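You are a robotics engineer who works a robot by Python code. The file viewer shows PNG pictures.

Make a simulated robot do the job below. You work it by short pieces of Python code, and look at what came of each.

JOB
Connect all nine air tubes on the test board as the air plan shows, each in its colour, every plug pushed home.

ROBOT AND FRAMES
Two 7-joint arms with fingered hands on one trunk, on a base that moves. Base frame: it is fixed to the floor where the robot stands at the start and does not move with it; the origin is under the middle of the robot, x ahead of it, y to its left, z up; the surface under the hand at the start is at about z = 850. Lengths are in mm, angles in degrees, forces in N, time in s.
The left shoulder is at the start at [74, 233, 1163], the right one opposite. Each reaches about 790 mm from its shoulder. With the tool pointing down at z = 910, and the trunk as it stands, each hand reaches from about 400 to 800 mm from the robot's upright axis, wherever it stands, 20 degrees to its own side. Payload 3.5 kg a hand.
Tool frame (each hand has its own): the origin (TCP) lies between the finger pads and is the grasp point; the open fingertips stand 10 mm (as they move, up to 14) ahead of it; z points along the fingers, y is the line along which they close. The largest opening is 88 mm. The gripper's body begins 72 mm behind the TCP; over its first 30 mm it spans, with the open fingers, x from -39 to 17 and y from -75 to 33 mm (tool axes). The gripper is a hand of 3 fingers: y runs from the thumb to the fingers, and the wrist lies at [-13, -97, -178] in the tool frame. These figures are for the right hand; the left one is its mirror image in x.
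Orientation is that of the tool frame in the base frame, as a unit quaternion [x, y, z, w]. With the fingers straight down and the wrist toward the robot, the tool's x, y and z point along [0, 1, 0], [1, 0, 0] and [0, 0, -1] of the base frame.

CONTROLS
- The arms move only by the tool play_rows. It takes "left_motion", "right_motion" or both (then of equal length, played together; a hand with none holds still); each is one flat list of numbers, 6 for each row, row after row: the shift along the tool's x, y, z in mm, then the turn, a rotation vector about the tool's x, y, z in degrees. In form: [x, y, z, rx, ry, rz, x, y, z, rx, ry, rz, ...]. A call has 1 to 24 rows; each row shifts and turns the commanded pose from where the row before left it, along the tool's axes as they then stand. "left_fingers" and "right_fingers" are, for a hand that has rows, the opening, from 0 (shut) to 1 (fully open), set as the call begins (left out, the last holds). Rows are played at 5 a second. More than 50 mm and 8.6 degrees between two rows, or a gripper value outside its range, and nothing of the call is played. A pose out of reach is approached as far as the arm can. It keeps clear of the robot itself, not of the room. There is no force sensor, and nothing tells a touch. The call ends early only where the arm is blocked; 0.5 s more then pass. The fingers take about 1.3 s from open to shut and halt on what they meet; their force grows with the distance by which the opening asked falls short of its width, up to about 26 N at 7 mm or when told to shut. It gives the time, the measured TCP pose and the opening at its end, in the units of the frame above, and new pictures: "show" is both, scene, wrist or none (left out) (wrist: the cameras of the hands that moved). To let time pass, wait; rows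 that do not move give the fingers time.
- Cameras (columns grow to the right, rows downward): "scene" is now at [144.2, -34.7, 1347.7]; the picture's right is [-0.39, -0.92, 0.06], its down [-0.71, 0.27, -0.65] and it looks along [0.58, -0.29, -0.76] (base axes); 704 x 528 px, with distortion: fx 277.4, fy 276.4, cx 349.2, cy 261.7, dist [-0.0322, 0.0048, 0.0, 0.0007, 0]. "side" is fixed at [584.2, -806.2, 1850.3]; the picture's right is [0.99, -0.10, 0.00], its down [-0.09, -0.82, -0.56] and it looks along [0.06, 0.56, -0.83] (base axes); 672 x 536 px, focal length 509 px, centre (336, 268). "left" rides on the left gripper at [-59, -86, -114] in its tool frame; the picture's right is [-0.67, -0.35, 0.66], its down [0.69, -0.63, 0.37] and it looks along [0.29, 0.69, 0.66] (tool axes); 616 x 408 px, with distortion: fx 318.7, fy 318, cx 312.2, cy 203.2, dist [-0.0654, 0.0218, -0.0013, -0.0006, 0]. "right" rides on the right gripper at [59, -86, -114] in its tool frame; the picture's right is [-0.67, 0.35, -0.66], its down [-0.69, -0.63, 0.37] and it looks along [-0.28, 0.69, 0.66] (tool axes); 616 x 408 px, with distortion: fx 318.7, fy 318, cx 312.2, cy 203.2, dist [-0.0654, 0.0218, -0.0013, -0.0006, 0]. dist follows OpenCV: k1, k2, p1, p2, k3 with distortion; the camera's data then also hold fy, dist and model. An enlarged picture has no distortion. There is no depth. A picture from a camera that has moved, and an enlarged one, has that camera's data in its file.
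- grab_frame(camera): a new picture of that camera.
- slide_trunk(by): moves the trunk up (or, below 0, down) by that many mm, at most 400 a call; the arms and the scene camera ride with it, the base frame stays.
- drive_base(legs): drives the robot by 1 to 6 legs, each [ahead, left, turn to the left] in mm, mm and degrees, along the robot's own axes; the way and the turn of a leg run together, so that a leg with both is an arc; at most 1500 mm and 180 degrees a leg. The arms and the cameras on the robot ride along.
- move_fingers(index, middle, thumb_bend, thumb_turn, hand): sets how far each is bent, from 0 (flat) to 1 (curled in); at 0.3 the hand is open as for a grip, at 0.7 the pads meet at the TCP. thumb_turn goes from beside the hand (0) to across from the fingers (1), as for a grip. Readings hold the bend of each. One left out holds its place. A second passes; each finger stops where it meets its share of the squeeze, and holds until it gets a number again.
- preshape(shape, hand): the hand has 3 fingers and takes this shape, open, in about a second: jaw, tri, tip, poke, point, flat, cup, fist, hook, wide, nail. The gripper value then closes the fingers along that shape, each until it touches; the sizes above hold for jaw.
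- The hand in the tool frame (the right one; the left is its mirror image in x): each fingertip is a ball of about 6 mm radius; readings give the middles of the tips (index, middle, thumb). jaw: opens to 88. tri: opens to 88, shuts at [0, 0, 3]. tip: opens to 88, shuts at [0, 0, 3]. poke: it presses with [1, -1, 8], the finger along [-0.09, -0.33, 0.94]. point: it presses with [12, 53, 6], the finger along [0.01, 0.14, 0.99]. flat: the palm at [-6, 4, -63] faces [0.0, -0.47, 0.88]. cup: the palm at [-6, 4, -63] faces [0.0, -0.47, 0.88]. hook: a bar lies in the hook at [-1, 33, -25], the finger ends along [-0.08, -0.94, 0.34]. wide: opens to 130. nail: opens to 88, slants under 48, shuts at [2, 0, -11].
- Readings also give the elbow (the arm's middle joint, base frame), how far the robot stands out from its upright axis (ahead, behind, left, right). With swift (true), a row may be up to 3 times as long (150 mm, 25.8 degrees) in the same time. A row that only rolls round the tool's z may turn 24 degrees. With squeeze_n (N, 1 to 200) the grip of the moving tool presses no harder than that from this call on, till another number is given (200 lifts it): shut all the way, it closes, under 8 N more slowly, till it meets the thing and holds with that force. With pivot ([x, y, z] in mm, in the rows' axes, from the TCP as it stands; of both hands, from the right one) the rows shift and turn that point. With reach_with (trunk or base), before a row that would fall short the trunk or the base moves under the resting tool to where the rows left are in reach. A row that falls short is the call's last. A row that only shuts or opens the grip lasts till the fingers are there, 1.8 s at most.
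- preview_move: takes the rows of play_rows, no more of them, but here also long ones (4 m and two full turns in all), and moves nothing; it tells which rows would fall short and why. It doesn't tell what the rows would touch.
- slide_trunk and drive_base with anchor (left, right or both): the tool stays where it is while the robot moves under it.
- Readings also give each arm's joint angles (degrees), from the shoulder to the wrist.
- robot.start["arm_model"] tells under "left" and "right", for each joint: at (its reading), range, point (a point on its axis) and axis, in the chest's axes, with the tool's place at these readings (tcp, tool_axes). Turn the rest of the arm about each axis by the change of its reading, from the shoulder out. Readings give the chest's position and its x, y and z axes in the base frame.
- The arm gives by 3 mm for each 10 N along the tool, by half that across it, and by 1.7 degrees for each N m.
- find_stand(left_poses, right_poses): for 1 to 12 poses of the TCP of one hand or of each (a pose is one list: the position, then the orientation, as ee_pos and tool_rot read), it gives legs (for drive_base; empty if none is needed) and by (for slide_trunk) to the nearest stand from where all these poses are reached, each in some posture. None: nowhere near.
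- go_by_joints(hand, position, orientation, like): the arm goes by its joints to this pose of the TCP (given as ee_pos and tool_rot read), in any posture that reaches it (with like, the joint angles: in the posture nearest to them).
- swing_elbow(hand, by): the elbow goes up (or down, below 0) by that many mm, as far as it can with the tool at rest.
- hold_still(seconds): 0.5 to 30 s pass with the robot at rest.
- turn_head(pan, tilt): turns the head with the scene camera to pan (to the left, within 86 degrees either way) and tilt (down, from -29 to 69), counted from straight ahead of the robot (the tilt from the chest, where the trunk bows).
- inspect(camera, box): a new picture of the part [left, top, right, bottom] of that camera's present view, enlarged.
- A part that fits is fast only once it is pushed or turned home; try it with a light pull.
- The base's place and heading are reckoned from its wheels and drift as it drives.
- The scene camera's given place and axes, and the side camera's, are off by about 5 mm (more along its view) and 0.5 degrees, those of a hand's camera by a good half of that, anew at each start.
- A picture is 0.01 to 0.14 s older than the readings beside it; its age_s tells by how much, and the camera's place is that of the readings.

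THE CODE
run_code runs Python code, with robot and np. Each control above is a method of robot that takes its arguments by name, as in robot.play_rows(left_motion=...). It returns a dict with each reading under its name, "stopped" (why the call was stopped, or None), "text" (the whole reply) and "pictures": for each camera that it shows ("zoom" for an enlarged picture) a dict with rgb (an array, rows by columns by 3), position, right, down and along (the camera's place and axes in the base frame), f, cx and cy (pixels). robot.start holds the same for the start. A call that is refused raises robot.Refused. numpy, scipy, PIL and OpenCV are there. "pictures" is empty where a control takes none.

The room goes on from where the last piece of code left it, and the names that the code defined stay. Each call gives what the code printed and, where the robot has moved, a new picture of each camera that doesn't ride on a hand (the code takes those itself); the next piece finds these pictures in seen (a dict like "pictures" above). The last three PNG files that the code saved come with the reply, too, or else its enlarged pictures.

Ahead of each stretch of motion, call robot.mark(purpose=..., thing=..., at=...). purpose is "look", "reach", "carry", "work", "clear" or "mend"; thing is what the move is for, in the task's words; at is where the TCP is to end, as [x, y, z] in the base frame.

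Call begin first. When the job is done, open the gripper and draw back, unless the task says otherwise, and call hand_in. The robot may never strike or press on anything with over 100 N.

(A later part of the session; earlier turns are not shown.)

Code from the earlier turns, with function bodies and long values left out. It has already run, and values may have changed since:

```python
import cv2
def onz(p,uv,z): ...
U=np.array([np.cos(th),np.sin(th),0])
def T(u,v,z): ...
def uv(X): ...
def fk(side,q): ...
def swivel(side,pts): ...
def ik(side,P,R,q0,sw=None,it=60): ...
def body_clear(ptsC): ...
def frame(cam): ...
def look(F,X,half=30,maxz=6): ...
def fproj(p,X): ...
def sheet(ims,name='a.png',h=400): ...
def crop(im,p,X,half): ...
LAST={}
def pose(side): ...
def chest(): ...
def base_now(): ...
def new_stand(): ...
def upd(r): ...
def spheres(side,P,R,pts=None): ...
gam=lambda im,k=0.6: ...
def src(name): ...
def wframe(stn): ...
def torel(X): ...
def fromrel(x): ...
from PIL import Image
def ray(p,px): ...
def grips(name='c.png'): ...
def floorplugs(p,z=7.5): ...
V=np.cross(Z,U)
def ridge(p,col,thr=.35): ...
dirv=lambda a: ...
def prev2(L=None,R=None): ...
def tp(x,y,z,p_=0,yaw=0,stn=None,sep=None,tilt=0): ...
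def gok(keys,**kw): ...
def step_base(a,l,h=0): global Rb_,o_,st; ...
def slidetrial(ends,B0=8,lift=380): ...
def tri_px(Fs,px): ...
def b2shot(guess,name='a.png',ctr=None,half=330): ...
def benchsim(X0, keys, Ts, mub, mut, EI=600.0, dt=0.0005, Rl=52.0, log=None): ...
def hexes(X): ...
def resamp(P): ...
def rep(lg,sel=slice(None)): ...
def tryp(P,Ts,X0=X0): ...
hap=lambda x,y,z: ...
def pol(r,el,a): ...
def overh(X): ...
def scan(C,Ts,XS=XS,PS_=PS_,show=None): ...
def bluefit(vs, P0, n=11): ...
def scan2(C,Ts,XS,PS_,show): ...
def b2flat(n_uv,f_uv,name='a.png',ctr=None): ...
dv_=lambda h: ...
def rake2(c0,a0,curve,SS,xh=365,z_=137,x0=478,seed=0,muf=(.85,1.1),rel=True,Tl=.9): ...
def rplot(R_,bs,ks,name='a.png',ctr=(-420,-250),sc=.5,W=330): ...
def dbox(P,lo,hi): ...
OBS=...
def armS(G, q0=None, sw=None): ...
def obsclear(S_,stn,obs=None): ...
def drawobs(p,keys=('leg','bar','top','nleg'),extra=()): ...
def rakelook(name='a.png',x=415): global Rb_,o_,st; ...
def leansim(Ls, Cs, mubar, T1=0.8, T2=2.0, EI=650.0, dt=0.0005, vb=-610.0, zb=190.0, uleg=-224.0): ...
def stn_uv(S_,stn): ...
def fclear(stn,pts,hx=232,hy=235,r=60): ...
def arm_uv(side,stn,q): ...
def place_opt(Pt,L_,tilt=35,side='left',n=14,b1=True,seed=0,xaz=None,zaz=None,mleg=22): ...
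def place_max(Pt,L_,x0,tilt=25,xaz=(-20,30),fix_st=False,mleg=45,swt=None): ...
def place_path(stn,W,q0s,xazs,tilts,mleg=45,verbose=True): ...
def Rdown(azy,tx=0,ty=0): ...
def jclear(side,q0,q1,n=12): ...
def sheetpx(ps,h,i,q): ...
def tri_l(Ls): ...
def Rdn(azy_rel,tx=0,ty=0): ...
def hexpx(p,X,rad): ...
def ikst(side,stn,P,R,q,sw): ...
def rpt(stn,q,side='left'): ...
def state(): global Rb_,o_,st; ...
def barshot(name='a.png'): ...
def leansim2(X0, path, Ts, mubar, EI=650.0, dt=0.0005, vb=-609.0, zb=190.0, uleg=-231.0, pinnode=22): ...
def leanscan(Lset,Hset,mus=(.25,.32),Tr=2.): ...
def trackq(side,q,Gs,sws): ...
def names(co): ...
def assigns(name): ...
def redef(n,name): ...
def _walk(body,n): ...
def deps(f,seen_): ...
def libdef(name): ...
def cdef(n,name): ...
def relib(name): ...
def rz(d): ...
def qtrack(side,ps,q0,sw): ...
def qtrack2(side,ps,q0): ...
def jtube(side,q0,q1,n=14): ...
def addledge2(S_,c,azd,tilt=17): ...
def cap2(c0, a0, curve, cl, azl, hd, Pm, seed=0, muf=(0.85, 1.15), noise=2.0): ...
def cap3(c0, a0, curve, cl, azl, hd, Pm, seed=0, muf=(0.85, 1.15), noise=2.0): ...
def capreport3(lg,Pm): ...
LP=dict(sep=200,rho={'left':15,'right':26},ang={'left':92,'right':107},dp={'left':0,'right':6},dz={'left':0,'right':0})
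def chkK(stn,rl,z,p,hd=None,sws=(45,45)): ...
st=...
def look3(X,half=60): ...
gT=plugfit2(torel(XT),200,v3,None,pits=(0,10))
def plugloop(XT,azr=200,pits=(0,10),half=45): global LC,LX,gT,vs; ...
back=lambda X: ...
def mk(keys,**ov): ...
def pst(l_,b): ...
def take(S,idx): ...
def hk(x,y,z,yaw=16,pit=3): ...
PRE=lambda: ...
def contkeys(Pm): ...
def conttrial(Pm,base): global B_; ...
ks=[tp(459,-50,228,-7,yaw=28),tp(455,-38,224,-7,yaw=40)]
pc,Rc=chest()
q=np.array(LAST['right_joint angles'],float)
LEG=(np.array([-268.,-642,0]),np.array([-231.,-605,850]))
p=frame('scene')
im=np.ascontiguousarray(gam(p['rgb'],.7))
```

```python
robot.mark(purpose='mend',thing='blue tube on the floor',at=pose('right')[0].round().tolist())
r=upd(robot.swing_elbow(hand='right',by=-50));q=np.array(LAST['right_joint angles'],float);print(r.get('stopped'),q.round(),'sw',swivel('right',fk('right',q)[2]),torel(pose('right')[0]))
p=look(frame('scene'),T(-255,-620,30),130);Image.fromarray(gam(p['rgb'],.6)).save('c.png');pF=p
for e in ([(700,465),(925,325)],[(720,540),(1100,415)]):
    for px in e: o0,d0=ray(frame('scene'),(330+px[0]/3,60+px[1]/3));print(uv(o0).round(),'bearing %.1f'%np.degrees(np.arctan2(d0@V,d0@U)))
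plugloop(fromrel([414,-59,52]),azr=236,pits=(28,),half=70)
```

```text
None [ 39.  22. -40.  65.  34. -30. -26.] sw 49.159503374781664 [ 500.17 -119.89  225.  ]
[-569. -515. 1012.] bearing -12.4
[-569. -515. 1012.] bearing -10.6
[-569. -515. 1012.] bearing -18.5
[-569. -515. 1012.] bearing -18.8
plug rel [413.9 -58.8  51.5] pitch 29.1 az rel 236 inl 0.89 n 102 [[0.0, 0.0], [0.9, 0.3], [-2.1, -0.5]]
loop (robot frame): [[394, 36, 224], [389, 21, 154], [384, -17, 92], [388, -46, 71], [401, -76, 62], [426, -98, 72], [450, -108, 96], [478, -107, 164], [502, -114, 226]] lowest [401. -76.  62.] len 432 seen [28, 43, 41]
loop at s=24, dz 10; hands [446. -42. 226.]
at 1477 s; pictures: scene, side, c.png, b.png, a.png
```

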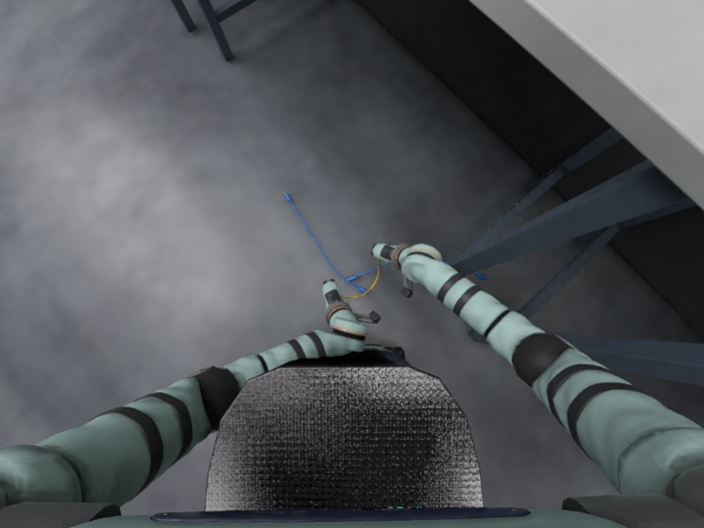

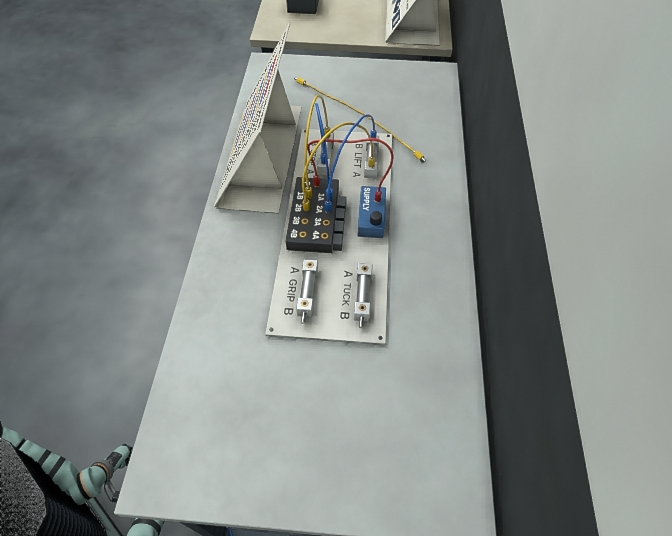

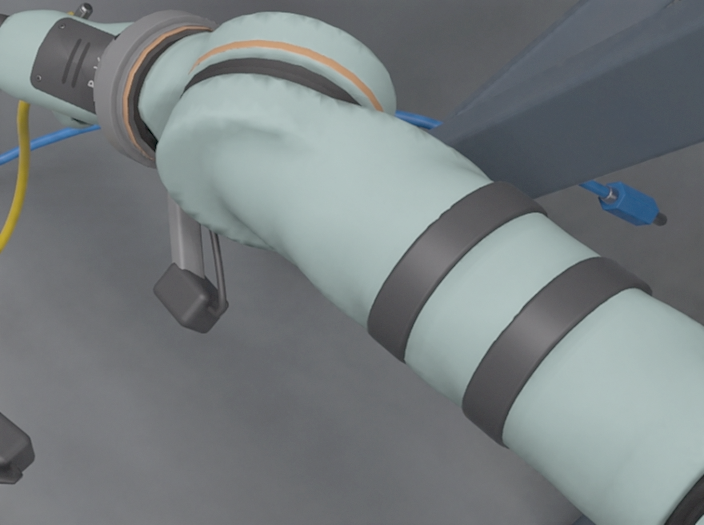

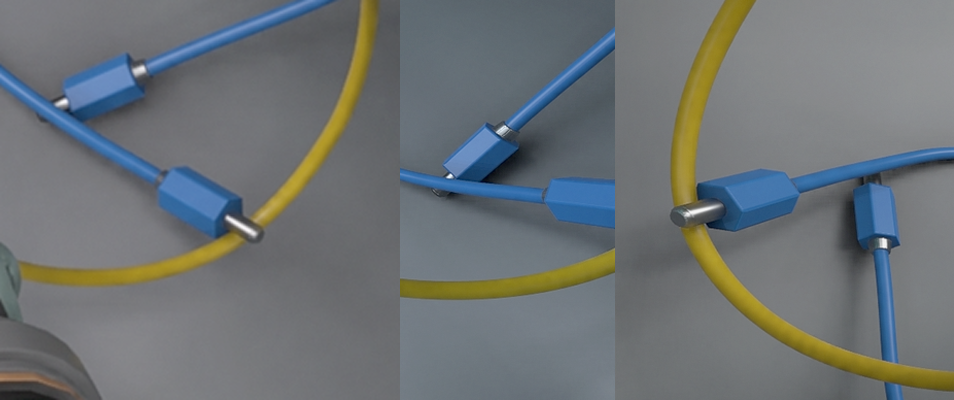

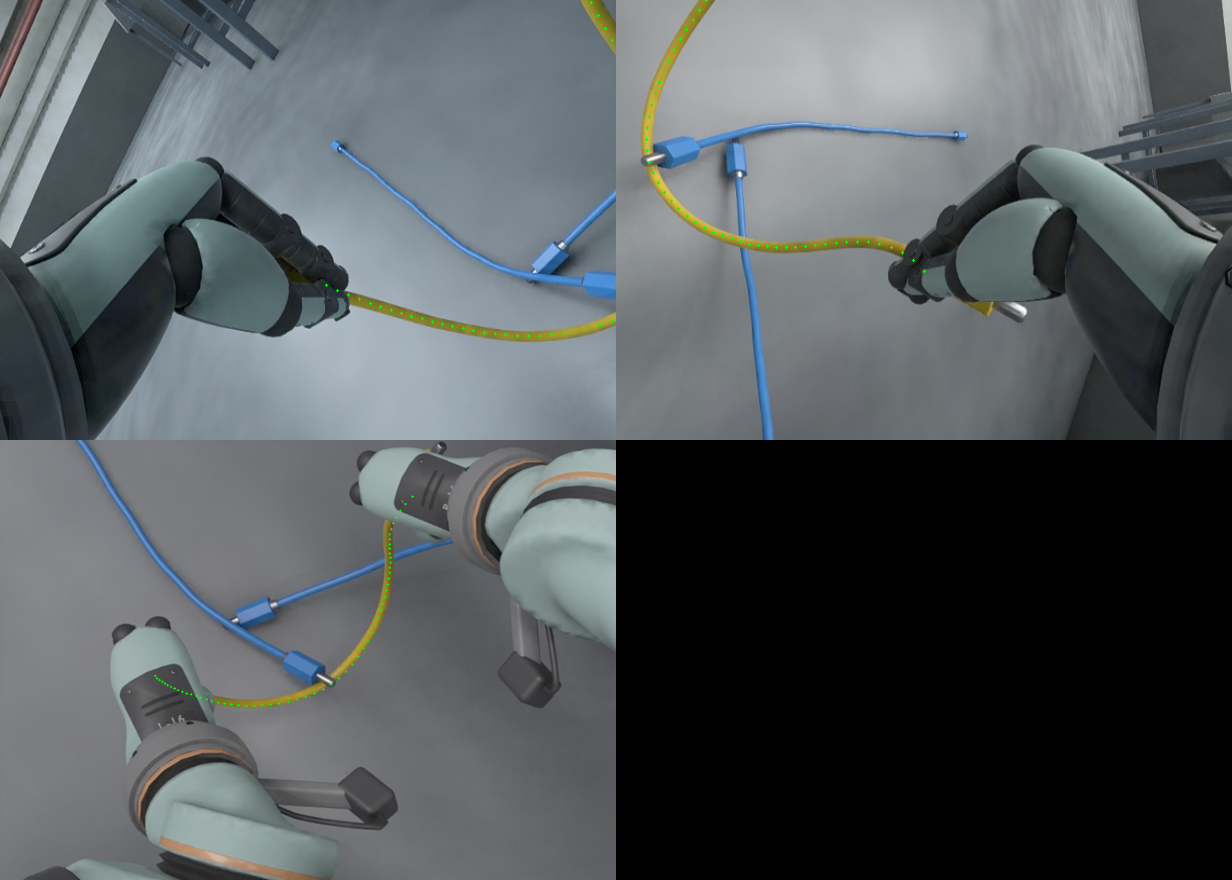

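```python
OBS0=dict(OBS);OBS['leg']=((-278,-660,0),(-240,-578,850))
for k in ('bar','top','nleg','ntop'): OBS[k]=(tuple(np.array(OBS0[k][0])+[-9,22,0]),tuple(np.array(OBS0[k][1])+[-9,22,0]))
for rho in (26,12,0):
    LP['rho']['right']=rho;print('rho',rho)
    for rl,z,y in (((481,-59),220,37),((492,-62),190,29)):
        for sw in (45,65): print('  ',rl,z,y,sw,chkK(st,rl,z,-6,hd=st[2]+y,sws=(42,sw)).split('|',1)[1])
LP['rho']['right']=26
```

```text
rho 26
   (481, -59) 220 37 45  r e0 q[53, 44, -29, -40] {'leg': 15, 'top': 113, 'nleg': 79, 'ntop': 80} body 168 | apart 69
   (481, -59) 220 37 65  r e0 q[53, 42, -23, -22] {'leg': 6, 'top': 97, 'nleg': 70, 'ntop': 71} body 193 | apart 69
   (492, -62) 190 29 45  r e0 q[39, 40, -19, -36] {'leg': 22, 'top': 109, 'nleg': 106, 'ntop': 81} body 161 | apart 69
   (492, -62) 190 29 65  r e0 q[39, 34, -14, -14] {'leg': 16, 'top': 98, 'nleg': 98, 'ntop': 77} body 178 | apart 69
rho 12
   (481, -59) 220 37 45  r e0 q[55, 18, -24, -7] {'leg': 31, 'top': 119, 'nleg': 77, 'ntop': 82} body 161 | apart 44
   (481, -59) 220 37 65  r e0 q[56, 9, -23, 21] {'leg': 16, 'top': 103, 'nleg': 64, 'ntop': 73} body 188 | apart 44
   (492, -62) 190 29 45  r e0 q[41, -2, -16, 15] {'leg': 38, 'top': 115, 'nleg': 105, 'ntop': 82} body 153 | apart 44
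   (492, -62) 190 29 65  r e0 q[42, -11, -18, 44] {'leg': 32, 'top': 103, 'nleg': 97, 'ntop': 79} body 172 | apart 44
rho 0
   (481, -59) 220 37 45  r e0 q[56, -8, -25, 28] {'leg': 47, 'nleg': 81, 'ntop': 82} body 154 | apart 28
   (481, -59) 220 37 65  r e0 q[56, -12, -28, 53] {'leg': 27, 'top': 106, 'nleg': 67, 'ntop': 75} body 182 | apart 28
   (492, -62) 190 29 45  r e0 q[41, -30, -21, 55] {'leg': 55, 'top': 119, 'nleg': 111, 'ntop': 82} body 146 | apart 28
   (492, -62) 190 29 65  r e0 q[41, -26, -26, 73] {'leg': 46, 'top': 107, 'nleg': 102, 'ntop': 81} body 165 | apart 28
at 1477 s; pictures: none, as the robot has not moved
```

```python
LP['rho']['right']=10;LP['dp']['right']=12
print(chkK(st,(481,-59),220,-6,hd=st[2]+37,sws=(42,45)))
robot.mark(purpose='mend',thing='blue tube on the floor',at=fromrel([481,-59,223]).round().tolist())
r=gok([tp(460,-40,223,-7,yaw=39),tp(480,-58,220,-7,yaw=37)],step=6,astep=2.5)
def rclear():
    pc,Rc=chest();q=np.array(LAST['right_joint angles'],float);W=fk('right',q)[2];S=spheres('right',*pose('right'),W@Rc.T+pc);Su=np.array([uv(x) for x in S[:,:3]]);print('right sw %.0f'%swivel('right',W),{k:int((dbox(Su,*v)-S[:,3]).min()) for k,v in OBS.items()})
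rclear();plugloop(fromrel([447,-76,50]),azr=255,pits=(15,30),half=70)
```

```text
l e0 q[48, -20, -79, 131] {} body 74 | r e0 q[54, 19, -32, -2] {'leg': 36, 'top': 115, 'nleg': 87, 'ntop': 82} body 162 | apart 44
left 15 rows t 1480.5 tcp rel [420.5  18.9 223.6] miss [0.7 0.3 0.6] 0.3 deg grip 0.0 q [ 40  -1 -60  50 -17 -82 134] elbow [224. 185. 574.]
right 15 rows t 1480.5 tcp rel [ 538.3 -138.7  224. ] miss [-1.7 -0.8  1.1] 0.2 deg grip 0.2 q [ 40  13 -25  58  17 -34 -11] elbow [ 248. -271.  572.]
right sw 33 {'leg': 44, 'bar': 159, 'top': 122, 'nleg': 96, 'ntop': 83, 'B2': 257}
plug rel [442.8 -77.5  52.7] pitch 29.8 az rel 253 inl 0.76 n 72 [[0.0, 0.0], [2.0, 0.1], [-3.4, -0.5]]
loop (robot frame): [[423, 20, 221], [418, 2, 149], [415, -35, 86], [420, -65, 65], [435, -96, 58], [460, -117, 70], [485, -126, 95], [520, -124, 161], [542, -134, 225]] lowest [431. -91.  58.] len 440 seen [30, 26, 42]
loop at s=20, dz 6; hands [479. -60. 224.]
at 1481 s; pictures: scene, side, b.png, a.png
```

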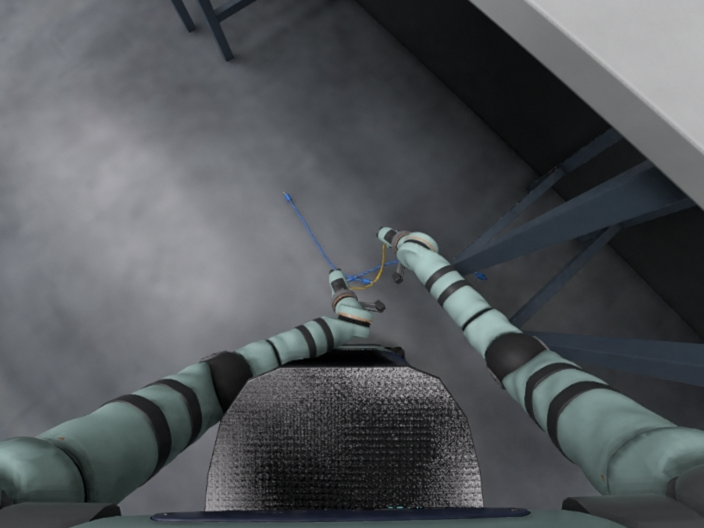

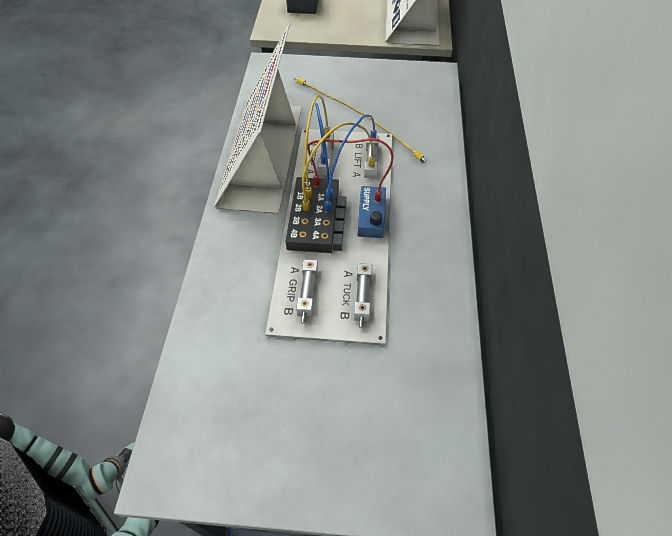

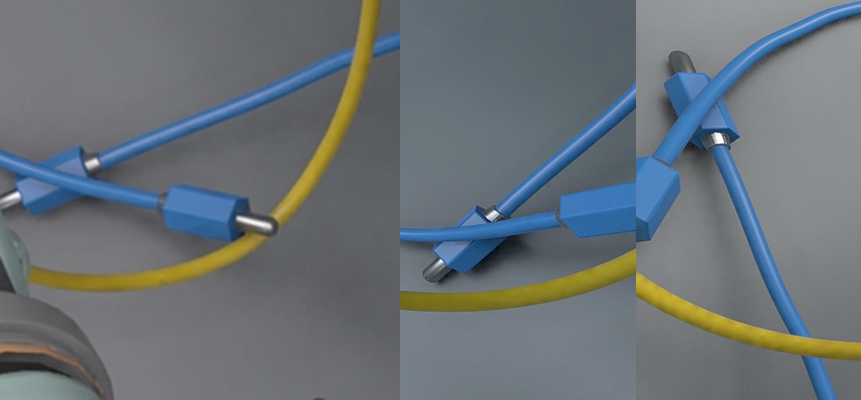

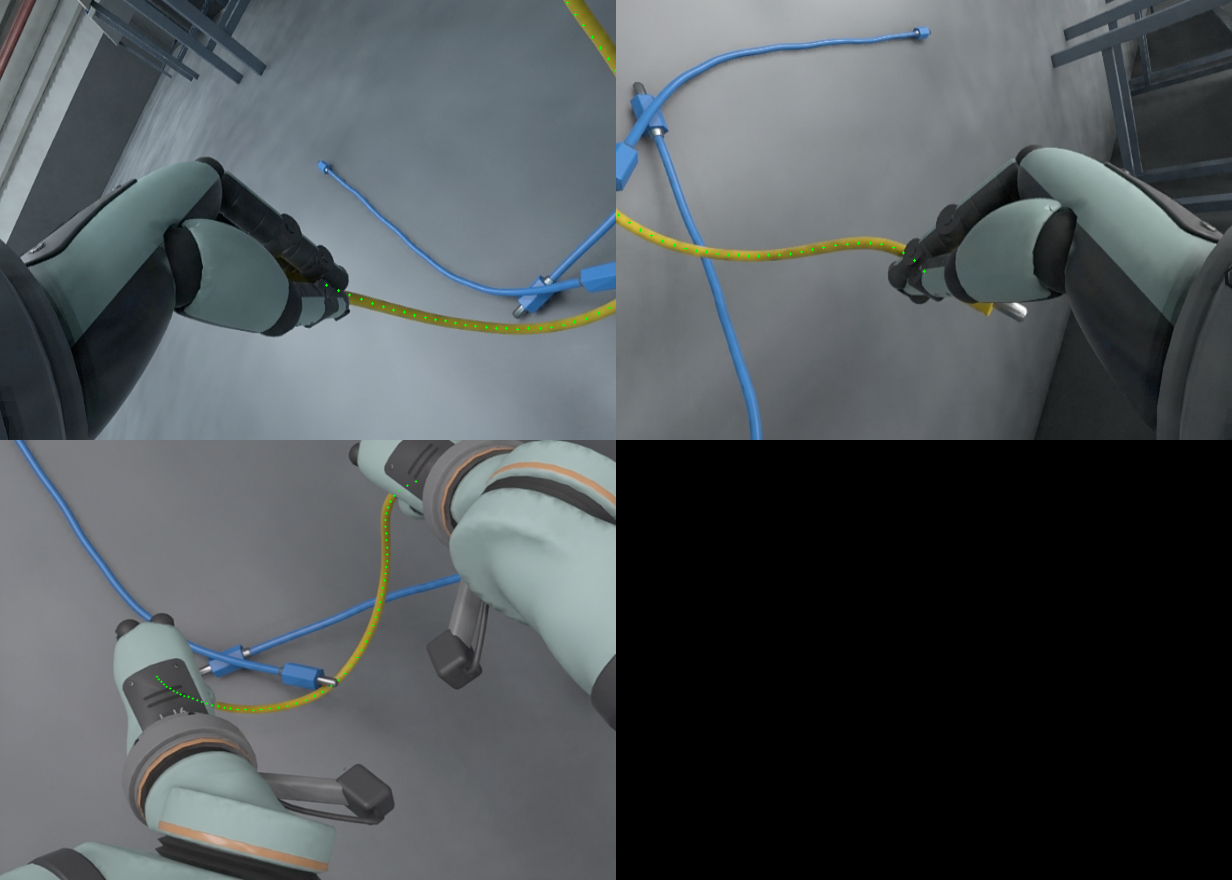

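```python
robot.mark(purpose='mend',thing='blue tube on the floor',at=fromrel([497,-63,188]).round().tolist())
r=gok([tp(489,-62,210,-6,yaw=35),tp(497,-63,187,-5,yaw=30)],step=5,astep=2.5)
rclear();plugloop(fromrel([448,-80,28]),azr=256,pits=(0,12),half=70)
```

```text
left 12 rows t 1484.1 tcp rel [446.5  20.8 188.8] miss [-0.2 -0.5 -1.2] 0.2 deg grip 0.0 q [ 52  -3 -78  32  -7 -68 139] elbow [267. 161. 584.]
right 12 rows t 1484.1 tcp rel [ 548.2 -151.5  190.8] miss [1.1 0.5 1. ] 0.4 deg grip 0.2 q [ 47   9 -21  40   9 -25  -7] elbow [ 279. -242.  582.]
right sw 29 {'leg': 43, 'bar': 147, 'top': 113, 'nleg': 124, 'ntop': 83, 'B2': 239}
plug rel [445.5 -86.6  29.6] pitch 10.5 az rel 256 inl 0.66 n 53 [[0.0, 0.0], [1.1, -1.1]]
loop (robot frame): [[449, 22, 186], [439, 2, 117], [426, -43, 61], [425, -75, 44], [437, -107, 38], [461, -130, 47], [487, -139, 69], [524, -138, 132], [553, -147, 192]] lowest [ 437. -107.   38.] len 432 seen [27, 25, 45]
loop at s=27, dz 9; hands [497. -65. 190.]
at 1484 s; pictures: scene, side, b.png, a.png
```

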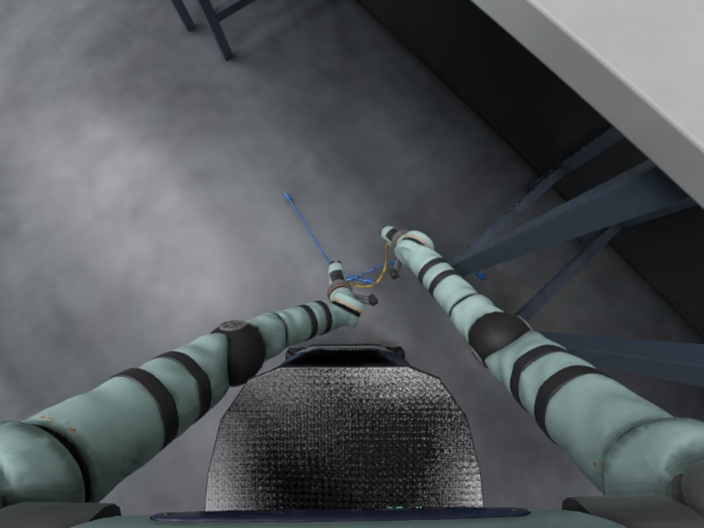

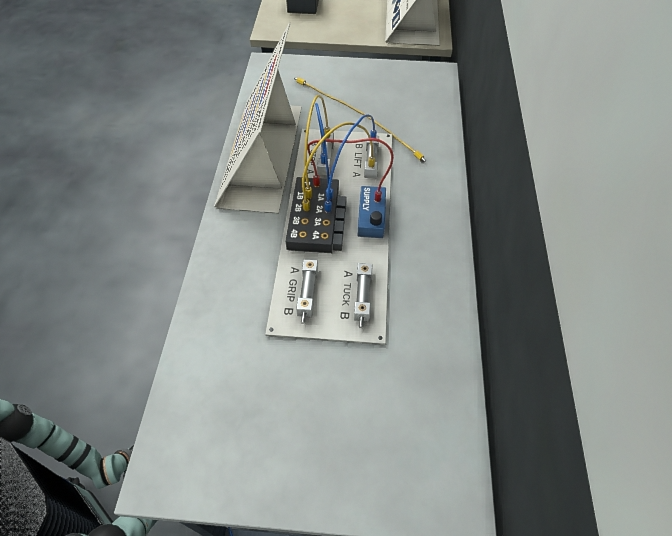

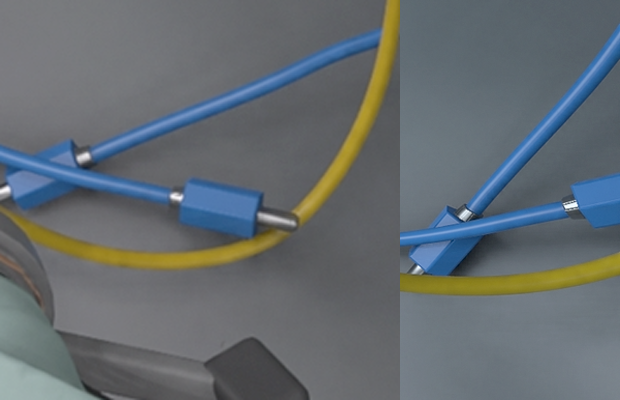

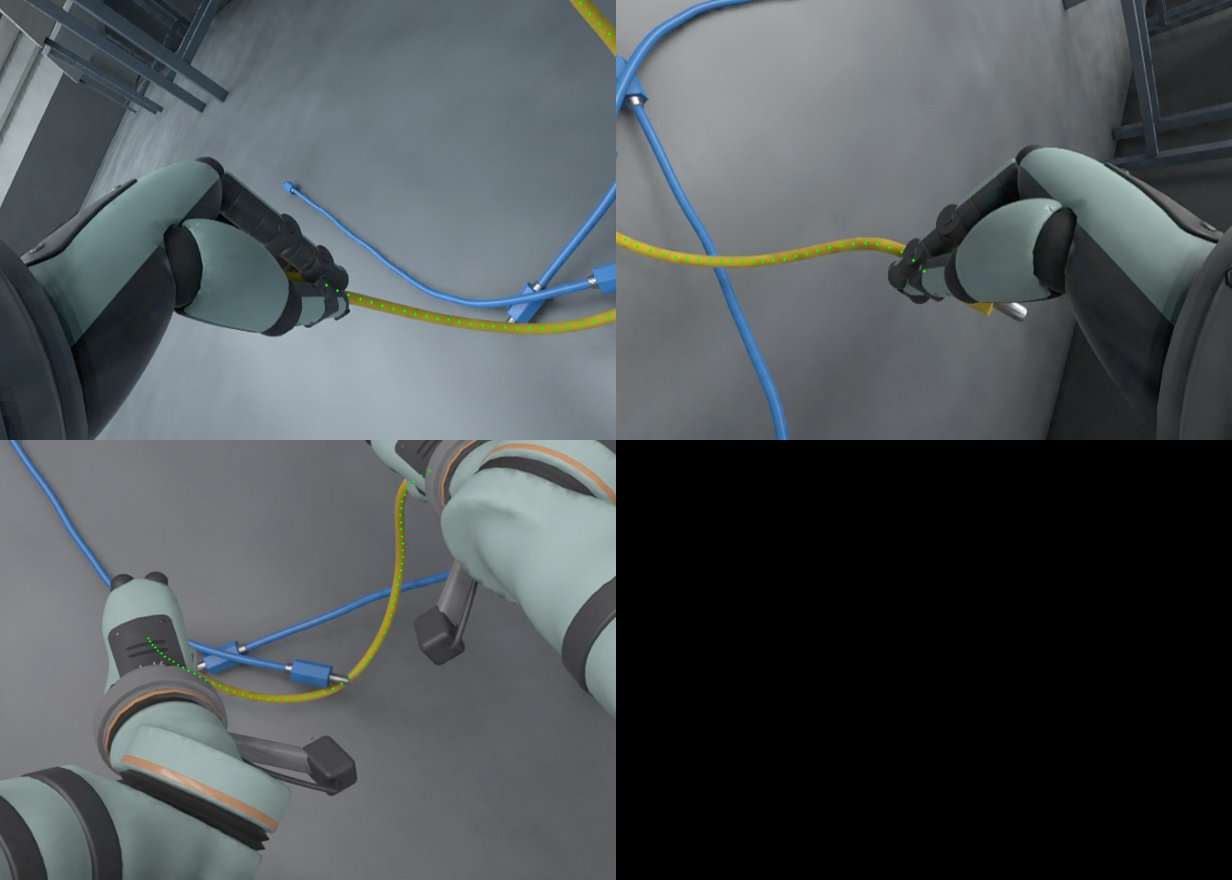

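```python
def shifted(stn,a,l,h=0): return np.r_[stn[:2]+dirv(stn[2])*a+dirv(stn[2]+90)*l,stn[2]+h]
def relat(stn,xy): w=st[:2]+dirv(st[2])*xy[0]+dirv(st[2]+90)*xy[1]-stn[:2];return np.array([w@dirv(stn[2]),w@dirv(stn[2]+90)])
for a,l,h in ((45,-10,0),(55,0,0),(60,-15,0),(55,-10,4),(70,0,3)):
    s1=shifted(st,a,l,h);print(a,l,h,s1.round(),relat(s1,(498,-63)).round())
    print('   ',chkK(s1,relat(s1,(498,-63)),154,-4,hd=st[2]+24,sws=(45,35)))
    s2=np.r_[s1[:2]+dirv(st[2]+28)*52,s1[2]];print('   ',chkK(s2,relat(s1,(498,-63)),154,-4,hd=st[2]+24,sws=(45,35)).split('|')[1])
```

```text
45 -10 0 [-727. -745.   54.] [453. -53.]
     l e3 q[11, 28, -51, 152] {} body 70 | r e0 q[28, -17, -19, 27] {'leg': 45, 'top': 76, 'nleg': 104, 'ntop': 50} body 130 | apart 44
     r e0 q[28, -17, -19, 27] {'leg': 45, 'top': 51, 'ntop': 66} body 130 
55 0 0 [-730. -731.   54.] [443. -63.]
     l e268 q[3, 100, -48, 147] {} body 34 | r e0 q[34, -14, -20, 24] {'leg': 44, 'top': 75, 'nleg': 113, 'ntop': 57} body 128 | apart 44
     r e0 q[34, -14, -20, 24] {'leg': 44, 'top': 53, 'ntop': 76} body 128 
60 -15 0 [-715. -736.   54.] [438. -48.]
     l e0 q[21, -45, -51, 136] {} body 66 | r e0 q[34, -17, -22, 29] {'leg': 40, 'top': 66, 'nleg': 97, 'ntop': 41} body 123 | apart 44
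     r e0 q[34, -17, -22, 29] {'leg': 38, 'top': 41, 'ntop': 61} body 123 
55 -10 4 [-722. -737.   58.] [438. -84.]
     l e172 q[2, 20, -43, 139] {} body 28 | r e0 q[40, -14, -23, 27] {'leg': 40, 'top': 65, 'nleg': 114, 'ntop': 55} body 128 | apart 44
     r e0 q[40, -14, -23, 27] {'leg': 38, 'top': 45, 'ntop': 79} body 128 
70 0 3 [-721. -719.   57.] [424. -85.]
     l e215 q[10, 84, -50, 150] {} body 41 | r e0 q[44, -13, -24, 26] {'leg': 40, 'top': 62, 'ntop': 60} body 125 | apart 44
     r e0 q[44, -13, -24, 26] {'leg': 37, 'top': 43, 'ntop': 88} body 125
at 1484 s; pictures: none, as the robot has not moved
```

```python
XT=gT['X'].copy();HC=fromrel([498,-63,0])
r=upd(robot.drive_base(legs=[[60.,-15.,0.]],anchor='both'));new_stand();st=base_now();o_,Rb_=wframe(st);print(r.get('stopped'),st,torel(HC).round(),[np.round(LAST[s_+'_joint angles']).astype(int).tolist() for s_ in ('left','right')]);rclear()
plugloop(XT,azr=256,pits=(0,12),half=70)
```

```text
None [-713.37 -736.54   53.53] [437. -44.   0.] [[44, 4, -80, 48, -7, -78, 143], [34, 6, -19, 56, 0, -31, -3]]
right sw 21 {'leg': 40, 'bar': 149, 'top': 75, 'nleg': 107, 'ntop': 50, 'B2': 217}
plug rel [384.7 -67.2  31.1] pitch 10.9 az rel 256 inl 0.63 n 43 [[0.0, 0.0]]
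loop (robot frame): [[388, 42, 187], [379, 22, 117], [366, -23, 61], [365, -55, 44], [376, -87, 38], [400, -110, 48], [426, -119, 70], [464, -117, 133], [492, -126, 193]] lowest [373. -81.  38.] len 434 seen [27, 25, 45]
loop at s=27, dz 8; hands [437. -45. 191.]
at 1486 s; pictures: scene, side, b.png, a.png
```

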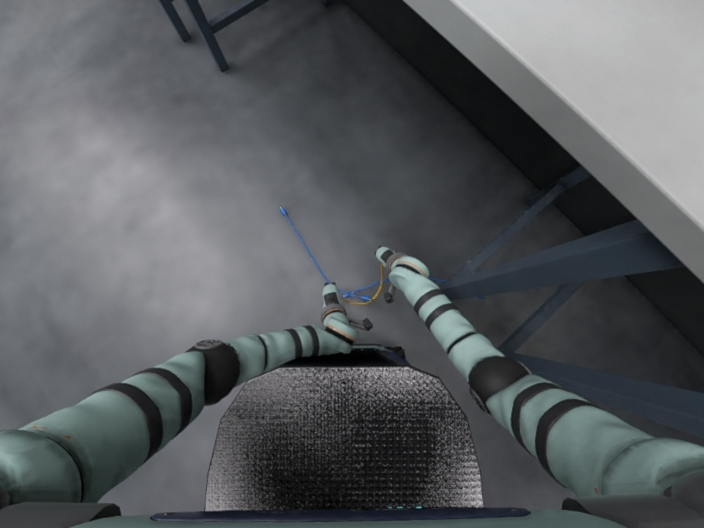

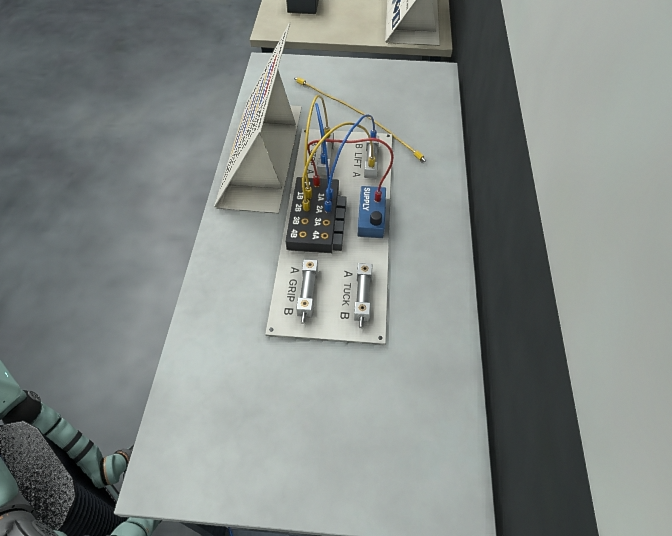

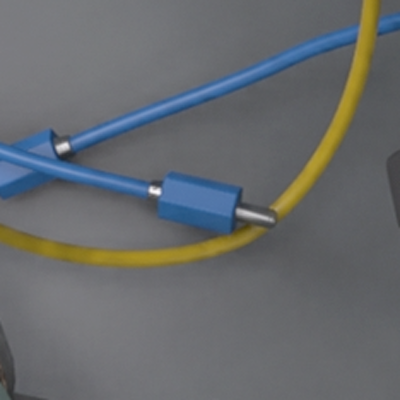

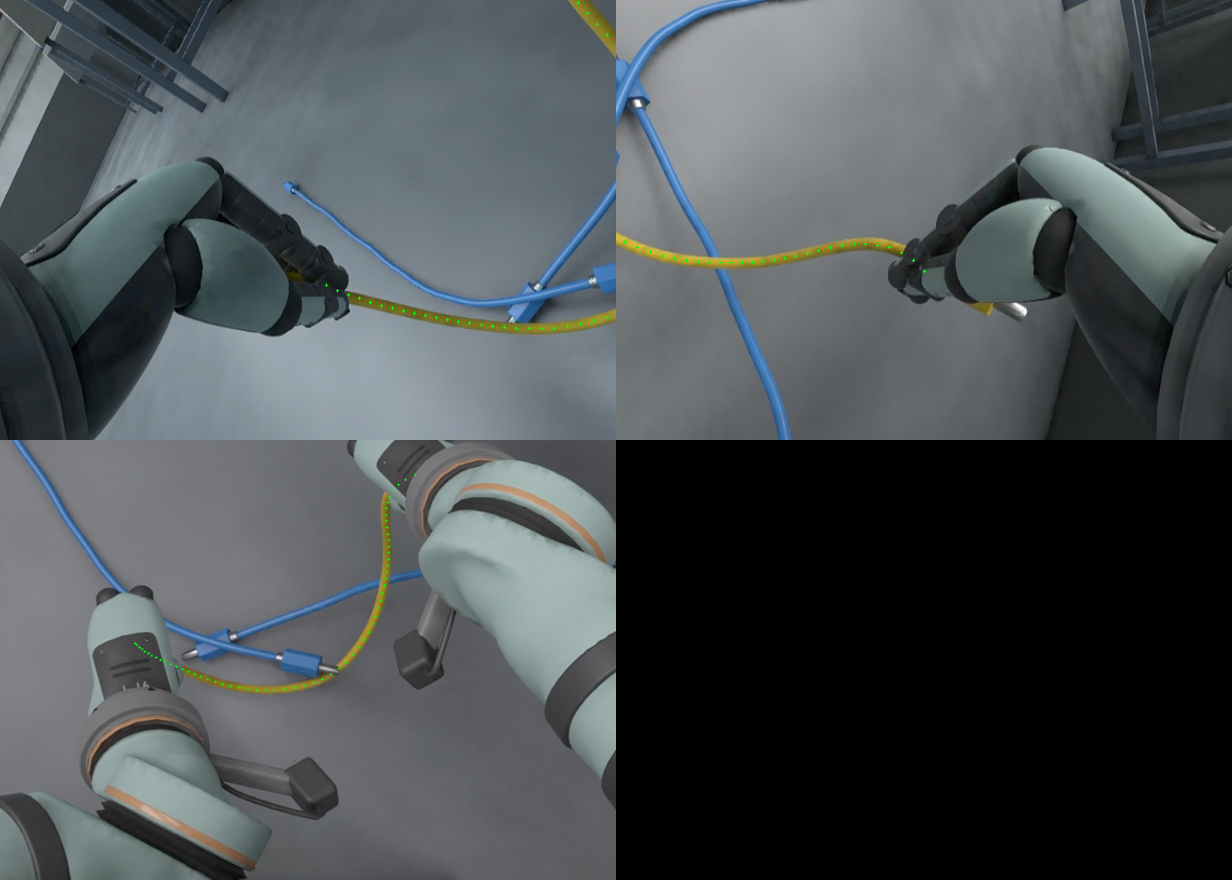

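```python
robot.mark(purpose='mend',thing='blue tube on the floor',at=fromrel([440,-45,158]).round().tolist())
r=gok([tp(439,-45,172,-4,yaw=26),tp(440,-45,155,-3,yaw=23)],step=5,astep=2.5)
rclear();plugloop(fromrel([383,-68,14]),azr=254,pits=(-15,-5),half=70)
```

```text
left 11 rows t 1488.8 tcp rel [399.8  46.7 158.8] miss [-0.7 -1.   0.8] 0.3 deg grip 0.0 q [ 48   0 -86  32 -11 -61 141] elbow [249. 182. 575.]
right 11 rows t 1488.8 tcp rel [ 479.7 -136.7  156.4] miss [ 0.7 -0.1 -1.4] 0.1 deg grip 0.2 q [ 40   0 -10  38 -17 -22   8] elbow [ 237. -211.  570.]
right sw 12 {'leg': 51, 'bar': 142, 'top': 69, 'nleg': 107, 'ntop': 50, 'B2': 204}
Traceback (most recent call last):
  File "code715", line 3, in <module>
    rclear();plugloop(fromrel([383,-68,14]),azr=254,pits=(-15,-5),half=70)
             ~~~~~~~~^^^^^^^^^^^^^^^^^^^^^^^^^^^^^^^^^^^^^^^^^^^^^^^^^^^^^
  File "code699", line 4, in plugloop
    v3=look3(XT,half);vs=allviews(XT+Z*60,150)[:3];gT=plugfit2(torel(XT),azr,v3,None,pits=pits)
                                                      ~~~~~~~~^^^^^^^^^^^^^^^^^^^^^^^^^^^^^^^^^
  File "code497", line 8, in plugfit2
    g=best;ar=g['a']@Rb_;print('plug rel',torel(g['X']).round(1),'pitch %.1f'%np.degrees(np.arcsin(g['a'][2])),'az rel %.0f'%(azd(ar[:2])%360),'inl %.2f n %d'%(g['inl'],g['n']),g['off'].round(1).tolist());g['rel']=torel(g['X']);g['azr']=float(azd(ar[:2])%360)
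              ~^^^^^
TypeError: 'NoneType' object is not subscriptable
at 1490 s; pictures: scene, side, b.png
```

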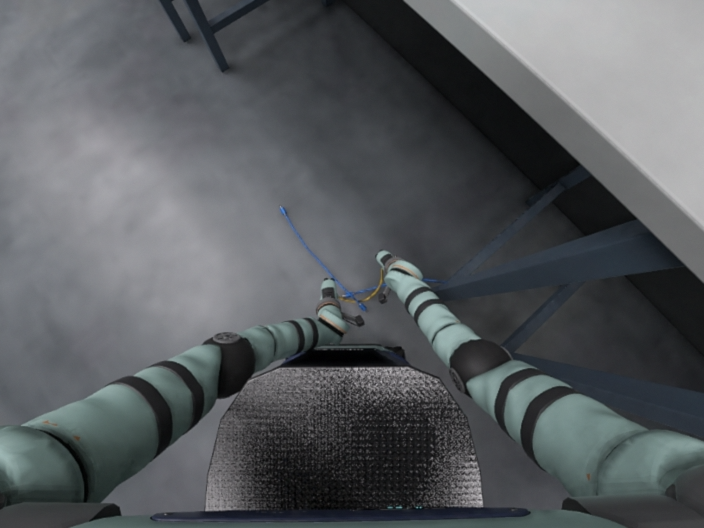

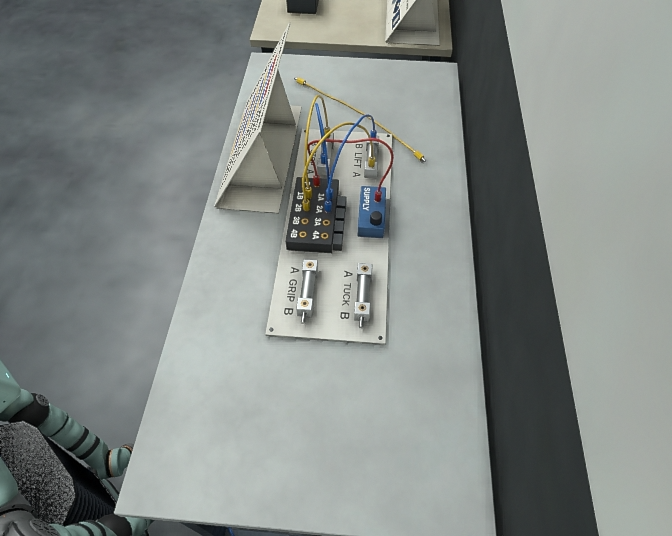

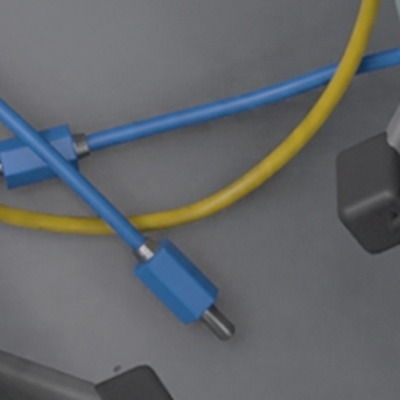

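```python
robot.mark(purpose='mend',thing='blue tube on the floor',at=fromrel([400,30,185]).round().tolist())
ks=[tp(420,-52,168,-3,yaw=23),tp(414,-52,192,-3,yaw=23),tp(400,-10,192,-3,yaw=22),tp(402,35,182,-3,yaw=20)]
r=gok(ks,step=8,astep=3);rclear()
p=look(frame('scene'),fromrel([470,30,20]),230);Image.fromarray(gam(p['rgb'],.7)).save('a.png');pl=floorplugs(p,10)
Image.fromarray(np.hstack([gam(frame(c)['rgb'],.7) for c in ('left','right')])).save('b.png');grips('c.png')
```

```text
left 22 rows t 1496.1 tcp rel [367.3 128.9 184.9] miss [-0.5 -0.3 -0.1] 0.4 deg grip 0.0 q [ 42  24 -86  66 -12 -71 139] elbow [238. 312. 579.]
right 22 rows t 1496.1 tcp rel [437.4 -57.1 184.1] miss [-0.   1.2 -0.7] 0.2 deg grip 0.2 q [ 46  11 -65  52  -3 -50  67] elbow [ 265. -243.  577.]
right sw 63 {'leg': 31, 'bar': 215, 'top': 58, 'nleg': 108, 'ntop': 50, 'B2': 200}
  plug rel [717. 238.  10.] uv [-479.  -18.   10.] nose az 85
  plug rel [399.  -0.  10.] uv [-476. -416.   10.] nose az -4
  plug rel [310.   2.  10.] uv [-531. -486.   10.] nose az -101
left 0.0 [0.71, 0.69, 0.7, 1.0] [[-6.7, -1.3, 2.3], [7.5, 4.0, 5.2], [0.1, -7.2, 4.4]]
right 0.2 [0.71, 0.71, 0.32, 1.0] [[8.2, -2.7, 1.6], [-6.0, 1.0, 4.5], [1.4, -0.3, 2.5]]
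at 1496 s; pictures: scene, side, a.png, b.png, c.png
```

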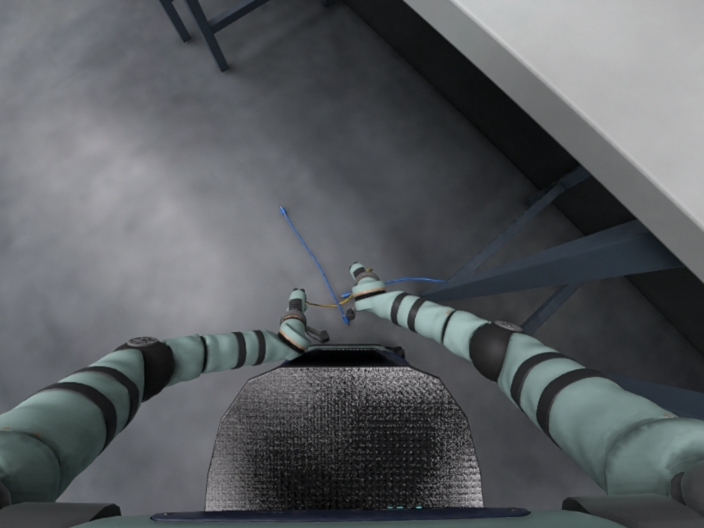

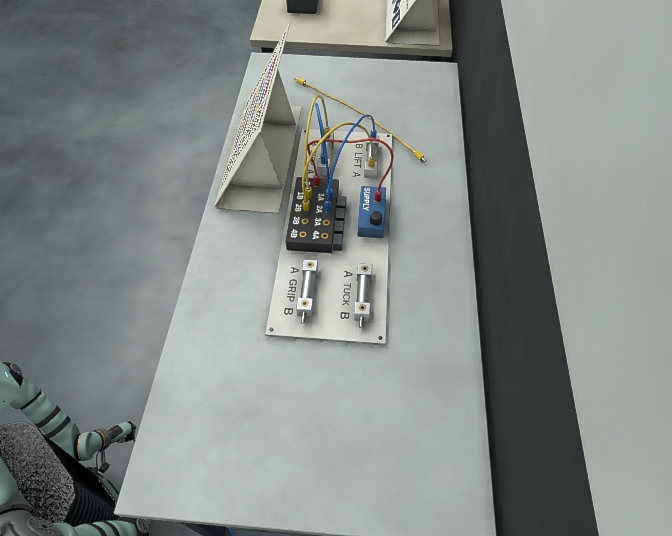

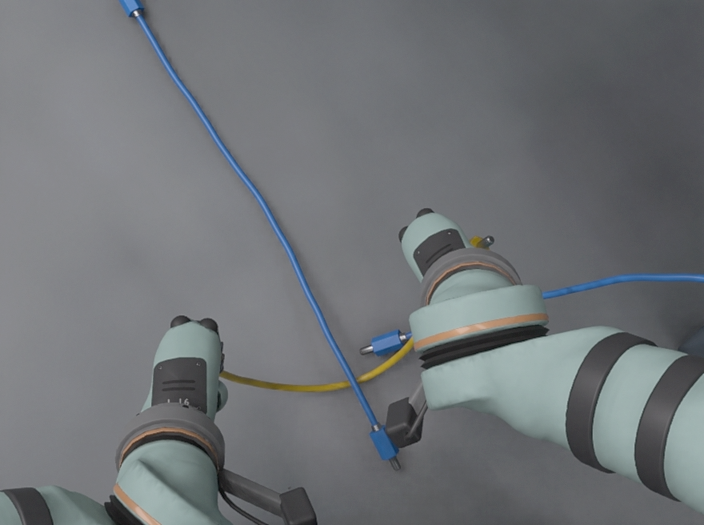

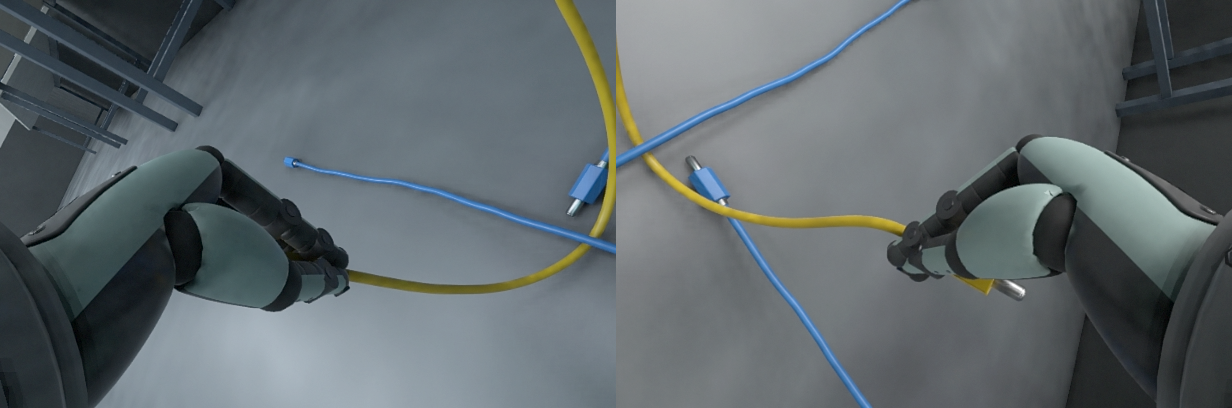

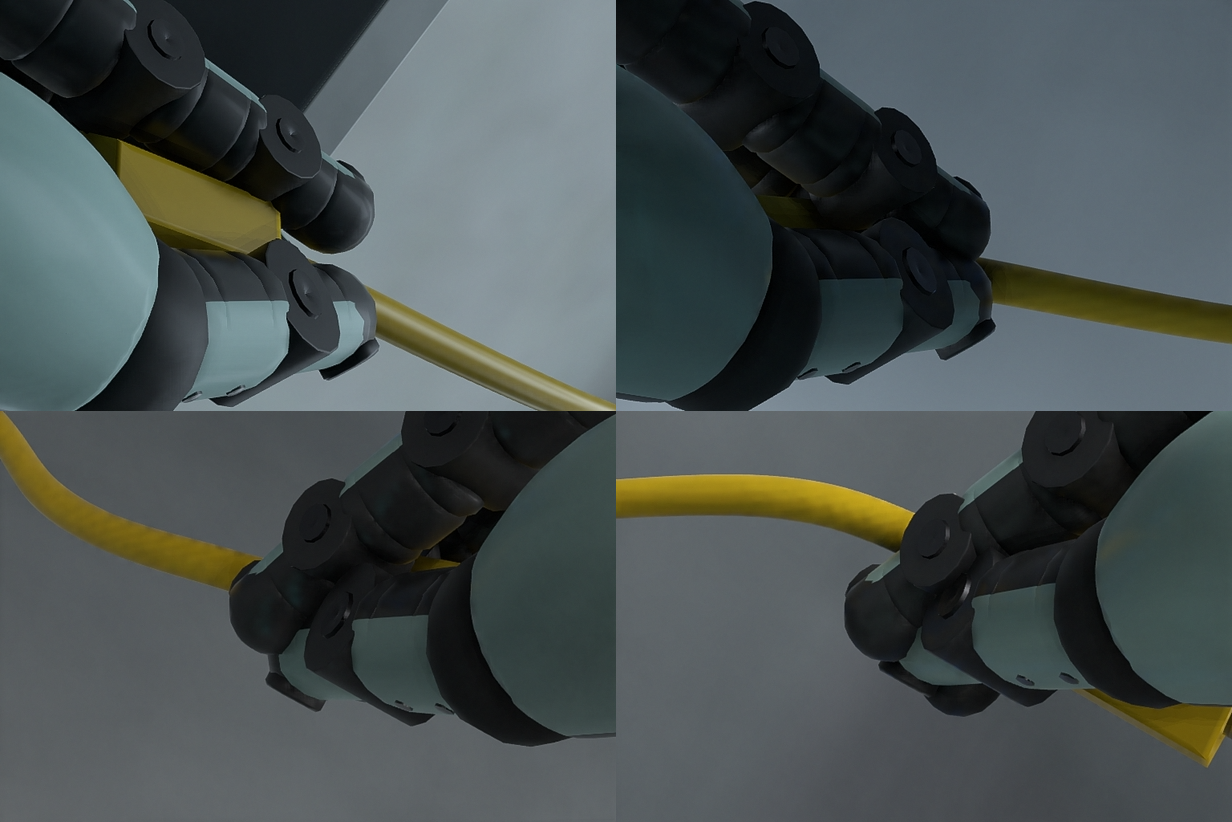

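```python
robot.mark(purpose='mend',thing='blue tube on the floor',at=fromrel([402,125,185]).round().tolist())
step_base(0,90);rclear()
def floorview(X,half=230):
    global pl
    p=look(frame('scene'),X,half);Image.fromarray(gam(p['rgb'],.7)).save('a.png');pl=floorplugs(p,10)
    q,_=ridge(p,'b');Q=np.array([torel(onz(p,v,4))[:2] for v in q]);print('tube y at x:',{x:np.median(Q[(abs(Q[:,0]-x)<6)&(Q[:,1]>-45),1]).round().item() for x in range(340,700,40) if ((abs(Q[:,0]-x)<6)&(Q[:,1]>-45)).any()})
    Image.fromarray(np.hstack([gam(frame(c)['rgb'],.7) for c in ('left','right')])).save('b.png')
floorview(fromrel([490,30,20]),250)
P,R=pose('left');v=[p for p in (look(frame(c),P+R@[0,0,-5],40) for c in ('left','right','side','scene')) if p is not None];sheet([crop(gam(p['rgb'],.5),p,P+R@[0,0,-5],40) for p in v],'c.png',400);print(LAST['left_fingertips'],LAST['right_fingertips'])
```

```text
t 1497.4 [-790.17 -685.17   53.73] None
right sw 63 {'leg': 103, 'bar': 305, 'top': 111, 'nleg': 199, 'ntop': 140, 'B2': 169}
  plug rel [726. 148.  10.] uv [-480.  -12.   10.] nose az 86
  plug rel [281.   8.  10.] uv [-630. -454.   10.] nose az -120
tube y at x: {340: 15.0, 380: 20.0, 420: 24.0, 460: 27.0, 500: 35.0, 540: 46.0, 580: 65.0, 620: 82.0, 660: 107.0}
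[[-6.7, -1.3, 2.3], [7.5, 4.0, 5.2], [0.1, -7.2, 4.4]] [[8.2, -2.7, 1.6], [-6.0, 1.0, 4.5], [1.4, -0.3, 2.5]]
at 1497 s; pictures: scene, side, a.png, b.png, c.png
```

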